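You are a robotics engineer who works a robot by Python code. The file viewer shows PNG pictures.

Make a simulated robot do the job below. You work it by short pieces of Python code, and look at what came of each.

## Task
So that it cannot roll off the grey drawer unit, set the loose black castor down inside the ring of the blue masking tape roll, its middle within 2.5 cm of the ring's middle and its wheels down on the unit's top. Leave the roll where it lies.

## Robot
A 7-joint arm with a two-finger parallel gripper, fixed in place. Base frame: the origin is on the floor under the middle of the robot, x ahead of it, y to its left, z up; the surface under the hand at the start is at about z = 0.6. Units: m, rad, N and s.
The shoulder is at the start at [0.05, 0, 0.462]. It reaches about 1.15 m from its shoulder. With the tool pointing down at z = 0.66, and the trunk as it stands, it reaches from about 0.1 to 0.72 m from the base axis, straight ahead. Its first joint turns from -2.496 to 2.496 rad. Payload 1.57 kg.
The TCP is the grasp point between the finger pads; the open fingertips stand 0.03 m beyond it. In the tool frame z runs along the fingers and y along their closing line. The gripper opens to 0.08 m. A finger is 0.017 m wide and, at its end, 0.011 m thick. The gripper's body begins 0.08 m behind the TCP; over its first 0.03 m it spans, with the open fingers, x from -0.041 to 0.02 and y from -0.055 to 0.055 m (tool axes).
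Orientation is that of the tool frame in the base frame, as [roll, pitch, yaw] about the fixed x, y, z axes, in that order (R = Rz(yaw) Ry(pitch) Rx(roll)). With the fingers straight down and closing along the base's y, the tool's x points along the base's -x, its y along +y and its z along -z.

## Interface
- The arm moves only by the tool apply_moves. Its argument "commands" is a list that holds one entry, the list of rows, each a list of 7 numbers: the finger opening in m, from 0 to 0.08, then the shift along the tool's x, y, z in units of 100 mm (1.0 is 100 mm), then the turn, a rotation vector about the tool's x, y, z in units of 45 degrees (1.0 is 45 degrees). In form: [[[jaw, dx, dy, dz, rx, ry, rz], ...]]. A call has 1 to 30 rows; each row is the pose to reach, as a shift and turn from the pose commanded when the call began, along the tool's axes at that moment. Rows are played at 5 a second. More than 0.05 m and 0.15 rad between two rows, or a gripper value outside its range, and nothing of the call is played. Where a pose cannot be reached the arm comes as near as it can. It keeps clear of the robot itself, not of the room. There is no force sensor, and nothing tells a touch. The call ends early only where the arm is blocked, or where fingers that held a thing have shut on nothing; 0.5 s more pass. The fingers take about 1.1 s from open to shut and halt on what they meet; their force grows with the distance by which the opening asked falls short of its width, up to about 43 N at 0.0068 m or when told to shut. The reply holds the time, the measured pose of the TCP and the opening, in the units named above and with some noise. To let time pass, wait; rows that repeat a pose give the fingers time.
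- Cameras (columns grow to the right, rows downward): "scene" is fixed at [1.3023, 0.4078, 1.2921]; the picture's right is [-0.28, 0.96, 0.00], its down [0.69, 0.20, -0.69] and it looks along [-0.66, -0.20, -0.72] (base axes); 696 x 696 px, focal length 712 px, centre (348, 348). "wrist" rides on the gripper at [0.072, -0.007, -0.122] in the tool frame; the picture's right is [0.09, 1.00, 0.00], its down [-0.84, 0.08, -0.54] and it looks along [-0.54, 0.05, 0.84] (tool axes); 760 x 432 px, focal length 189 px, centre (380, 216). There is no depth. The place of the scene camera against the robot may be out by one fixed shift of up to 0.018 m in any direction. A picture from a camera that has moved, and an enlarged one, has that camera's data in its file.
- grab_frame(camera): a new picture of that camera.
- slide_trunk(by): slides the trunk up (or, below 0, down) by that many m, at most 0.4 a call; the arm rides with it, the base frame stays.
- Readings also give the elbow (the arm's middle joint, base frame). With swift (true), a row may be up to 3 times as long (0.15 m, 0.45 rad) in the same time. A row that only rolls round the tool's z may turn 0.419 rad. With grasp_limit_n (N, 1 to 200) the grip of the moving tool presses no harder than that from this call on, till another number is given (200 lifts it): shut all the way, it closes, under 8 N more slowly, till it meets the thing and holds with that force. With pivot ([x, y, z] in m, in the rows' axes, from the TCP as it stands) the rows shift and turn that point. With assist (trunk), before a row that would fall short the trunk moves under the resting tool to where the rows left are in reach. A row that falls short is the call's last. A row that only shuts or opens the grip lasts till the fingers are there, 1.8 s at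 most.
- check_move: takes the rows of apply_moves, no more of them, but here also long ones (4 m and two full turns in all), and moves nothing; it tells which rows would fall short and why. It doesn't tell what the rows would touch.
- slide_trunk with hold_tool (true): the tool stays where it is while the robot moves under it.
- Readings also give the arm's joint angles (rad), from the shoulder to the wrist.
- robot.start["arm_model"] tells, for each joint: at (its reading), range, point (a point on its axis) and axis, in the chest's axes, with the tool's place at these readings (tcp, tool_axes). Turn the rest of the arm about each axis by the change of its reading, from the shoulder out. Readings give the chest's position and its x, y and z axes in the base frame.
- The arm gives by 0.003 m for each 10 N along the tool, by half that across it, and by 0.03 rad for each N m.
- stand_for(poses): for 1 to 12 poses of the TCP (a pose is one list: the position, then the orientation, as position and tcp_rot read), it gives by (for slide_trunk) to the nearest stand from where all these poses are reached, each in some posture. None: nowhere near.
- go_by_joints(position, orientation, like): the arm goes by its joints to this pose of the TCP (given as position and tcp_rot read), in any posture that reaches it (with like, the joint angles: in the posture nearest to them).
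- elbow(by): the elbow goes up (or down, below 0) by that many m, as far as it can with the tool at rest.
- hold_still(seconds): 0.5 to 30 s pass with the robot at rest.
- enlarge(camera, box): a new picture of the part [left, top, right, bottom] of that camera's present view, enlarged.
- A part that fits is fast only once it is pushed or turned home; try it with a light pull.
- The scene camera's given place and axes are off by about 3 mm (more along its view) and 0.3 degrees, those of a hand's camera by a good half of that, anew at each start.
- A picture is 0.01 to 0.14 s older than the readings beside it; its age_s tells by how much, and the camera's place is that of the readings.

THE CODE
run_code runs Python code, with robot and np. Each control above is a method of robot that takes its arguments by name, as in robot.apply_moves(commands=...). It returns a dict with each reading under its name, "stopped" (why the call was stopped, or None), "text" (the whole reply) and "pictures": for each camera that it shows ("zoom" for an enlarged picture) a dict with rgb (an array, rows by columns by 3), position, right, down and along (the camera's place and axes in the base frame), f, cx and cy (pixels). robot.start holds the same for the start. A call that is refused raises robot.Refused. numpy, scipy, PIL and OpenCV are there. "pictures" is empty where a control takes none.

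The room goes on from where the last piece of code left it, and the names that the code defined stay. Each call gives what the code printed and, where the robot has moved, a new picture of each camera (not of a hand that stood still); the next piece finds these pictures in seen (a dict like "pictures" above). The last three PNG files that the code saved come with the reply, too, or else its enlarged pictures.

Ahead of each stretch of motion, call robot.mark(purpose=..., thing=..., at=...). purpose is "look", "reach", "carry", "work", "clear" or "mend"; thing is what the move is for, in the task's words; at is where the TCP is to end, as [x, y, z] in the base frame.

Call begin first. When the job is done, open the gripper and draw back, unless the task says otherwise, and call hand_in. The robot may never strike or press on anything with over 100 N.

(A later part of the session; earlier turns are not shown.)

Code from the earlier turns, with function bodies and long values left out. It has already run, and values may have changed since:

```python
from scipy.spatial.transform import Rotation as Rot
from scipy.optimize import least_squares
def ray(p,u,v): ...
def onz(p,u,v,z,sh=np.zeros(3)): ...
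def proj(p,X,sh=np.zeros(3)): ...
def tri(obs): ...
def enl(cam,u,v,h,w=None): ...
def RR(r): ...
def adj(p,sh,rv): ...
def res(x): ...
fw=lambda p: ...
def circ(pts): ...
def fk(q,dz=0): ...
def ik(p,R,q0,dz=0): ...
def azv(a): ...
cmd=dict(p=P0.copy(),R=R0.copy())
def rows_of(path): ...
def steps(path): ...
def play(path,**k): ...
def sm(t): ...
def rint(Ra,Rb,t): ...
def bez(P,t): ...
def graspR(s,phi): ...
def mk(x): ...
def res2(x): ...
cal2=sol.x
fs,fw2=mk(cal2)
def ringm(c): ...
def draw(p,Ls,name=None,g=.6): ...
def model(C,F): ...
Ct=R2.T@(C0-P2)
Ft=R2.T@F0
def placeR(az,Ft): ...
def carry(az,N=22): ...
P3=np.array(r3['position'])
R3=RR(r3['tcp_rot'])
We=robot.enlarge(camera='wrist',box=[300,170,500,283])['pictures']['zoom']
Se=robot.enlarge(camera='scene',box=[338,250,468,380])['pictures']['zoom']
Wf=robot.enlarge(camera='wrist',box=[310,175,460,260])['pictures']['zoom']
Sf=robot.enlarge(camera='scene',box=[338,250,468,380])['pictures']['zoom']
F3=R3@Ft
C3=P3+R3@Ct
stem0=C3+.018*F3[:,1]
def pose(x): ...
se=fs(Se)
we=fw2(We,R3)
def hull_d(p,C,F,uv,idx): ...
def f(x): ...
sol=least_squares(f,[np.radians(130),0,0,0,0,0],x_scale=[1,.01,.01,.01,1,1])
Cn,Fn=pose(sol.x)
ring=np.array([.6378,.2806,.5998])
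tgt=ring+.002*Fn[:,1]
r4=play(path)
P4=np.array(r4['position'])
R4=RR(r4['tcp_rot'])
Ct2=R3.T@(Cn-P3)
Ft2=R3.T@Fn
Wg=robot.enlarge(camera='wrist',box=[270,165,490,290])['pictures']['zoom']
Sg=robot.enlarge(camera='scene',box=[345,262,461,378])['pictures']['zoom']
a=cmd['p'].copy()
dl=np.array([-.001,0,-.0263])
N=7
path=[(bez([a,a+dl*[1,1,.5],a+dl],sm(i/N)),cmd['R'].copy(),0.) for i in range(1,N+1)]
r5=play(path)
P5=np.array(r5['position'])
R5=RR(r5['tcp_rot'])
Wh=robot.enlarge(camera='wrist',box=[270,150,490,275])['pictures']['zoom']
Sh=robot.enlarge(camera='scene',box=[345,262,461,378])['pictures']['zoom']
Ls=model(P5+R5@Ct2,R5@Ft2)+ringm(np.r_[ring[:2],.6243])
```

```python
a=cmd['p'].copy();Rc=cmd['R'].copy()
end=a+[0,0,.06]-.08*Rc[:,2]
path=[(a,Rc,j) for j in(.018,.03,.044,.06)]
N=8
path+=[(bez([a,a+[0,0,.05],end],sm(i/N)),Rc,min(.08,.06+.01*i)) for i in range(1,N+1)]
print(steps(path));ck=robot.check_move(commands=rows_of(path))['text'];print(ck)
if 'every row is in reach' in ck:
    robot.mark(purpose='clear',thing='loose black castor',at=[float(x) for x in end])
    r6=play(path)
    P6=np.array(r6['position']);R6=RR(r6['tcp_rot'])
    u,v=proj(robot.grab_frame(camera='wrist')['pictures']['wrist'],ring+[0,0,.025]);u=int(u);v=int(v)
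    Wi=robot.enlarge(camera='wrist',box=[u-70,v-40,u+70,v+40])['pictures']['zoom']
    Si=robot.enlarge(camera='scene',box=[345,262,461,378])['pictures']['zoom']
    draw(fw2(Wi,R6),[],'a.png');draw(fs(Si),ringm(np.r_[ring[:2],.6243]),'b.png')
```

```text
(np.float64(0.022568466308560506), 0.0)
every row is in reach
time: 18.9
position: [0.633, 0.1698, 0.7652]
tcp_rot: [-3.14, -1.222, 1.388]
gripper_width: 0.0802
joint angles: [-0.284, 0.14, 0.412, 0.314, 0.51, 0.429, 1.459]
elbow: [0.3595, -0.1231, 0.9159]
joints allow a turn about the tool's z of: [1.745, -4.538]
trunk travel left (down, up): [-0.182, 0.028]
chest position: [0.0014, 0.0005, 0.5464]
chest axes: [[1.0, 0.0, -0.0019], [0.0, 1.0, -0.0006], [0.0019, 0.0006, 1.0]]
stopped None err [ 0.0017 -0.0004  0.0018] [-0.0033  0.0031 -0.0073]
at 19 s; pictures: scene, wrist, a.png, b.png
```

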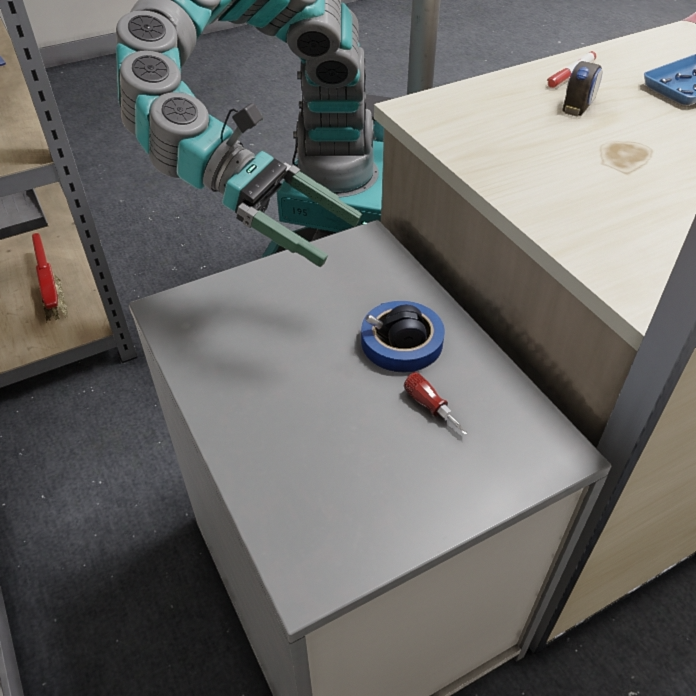

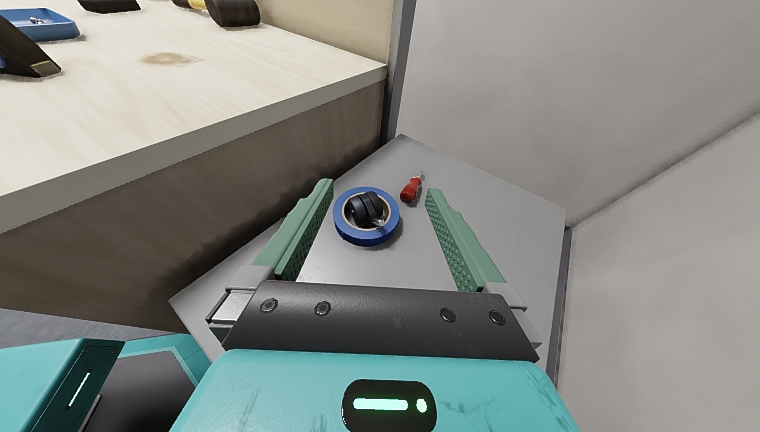

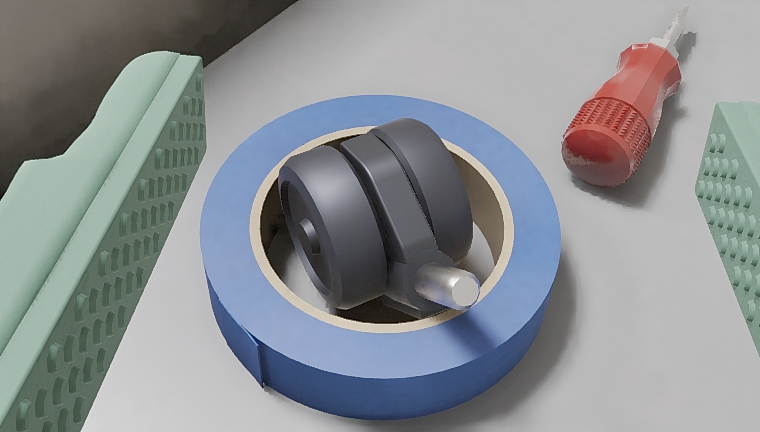

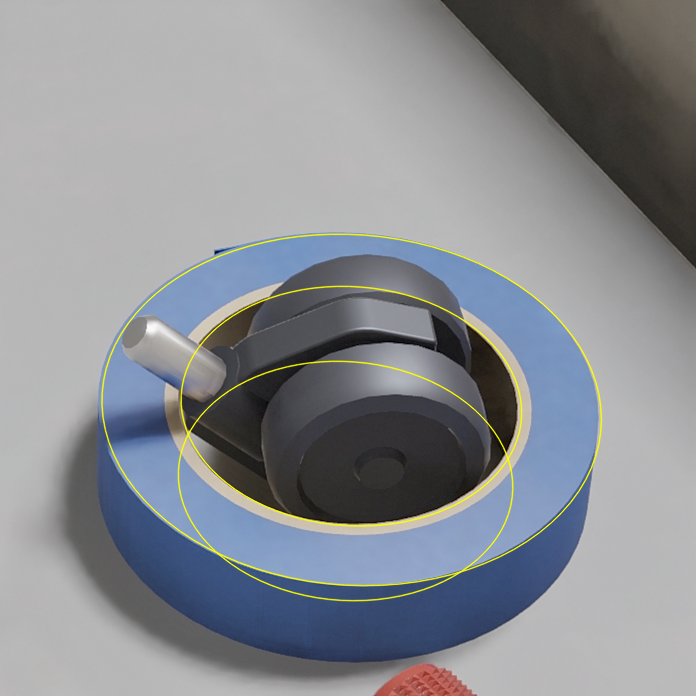

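```python
si=fs(Si);wi=fw2(Wi,R6)
def pose2(x):return x[:3],Rot.from_rotvec(x[3:]).as_matrix()@Fn
def f(x):
    C,F=pose2(x)
    r=list((proj(si,C+.0235*F[:,2])-[381,471])/2)+list((proj(si,C+F@[.055,.018,0])-[135,333])/2)
    r+=list((proj(wi,C+F@[.055,.018,0])-[465,292])/5)+list((proj(wi,C-.0235*F[:,2])-[305,238])/5)
    r+=list(np.array(hull_d(si,C,F,[(370,254),(490,450),(440,280),(290,280),(275,500)],range(8)))/2)
    r+=list(np.array(hull_d(wi,C,F,[(278,180),(405,118),(472,230),(340,308)],range(8)))/5)
    return np.array(r)
sol=least_squares(f,np.r_[.637,.283,.625,Fn[:,2]*.7],x_scale=[.01]*3+[1]*3);C,F=pose2(sol.x)
rn=circ([onz(si,u,v,cal2[26]) for u,v in[(98,400),(598,415),(358,585),(340,233)]])[0]
print(sol.fun.round(1));print('axle middle',C,'axle tilt',np.degrees(np.arcsin(F[2,2])),'stem lean',np.degrees(np.arccos(F[2,0])))
print('ring',rn,'moved',np.linalg.norm(rn[:2]-ring[:2]),'axle off',np.linalg.norm(C[:2]-rn[:2]),'box middle off',np.linalg.norm((C+F@[.015,.0025,0])[:2]-rn[:2]))
print('wheel bottoms',[l[:,2].min().round(4) for l in (model(C,F)[2],model(C,F)[5])])
Sj=robot.enlarge(camera='scene',box=[345,262,461,378])['pictures']['zoom']
print('change',np.abs(Sj['rgb'].astype(int)-Si['rgb']).mean())
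```

```text
[ 0.2  0.6 -0.1 -0.4  0.2  0.8  0.6  0.8  0.6 -0.9 -0.7 -0.9 -0.2  0.1
  0.3 -0.9 -0.6]
axle middle [0.6356 0.2838 0.6243] axle tilt 1.0409946686995337 stem lean 47.07786769701702
ring [0.6378 0.2799 0.0558] moved 0.0006976919606171857 axle off 0.004456494197141137 box middle off 0.00832470485087676
wheel bottoms [np.float64(0.5997), np.float64(0.599)]
change 0.800085050865372
at 19 s; pictures: 054_zoom.png
```

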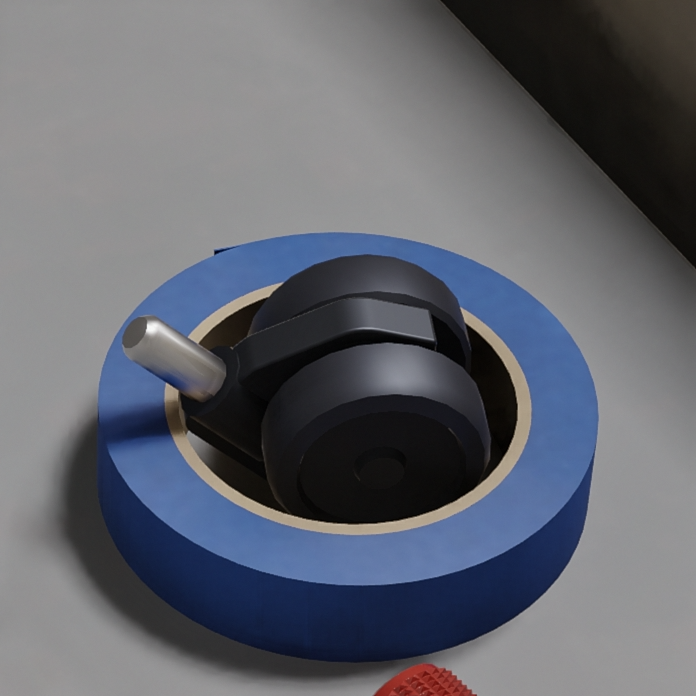

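Request:
hand_in()

```text
Handed in.
```

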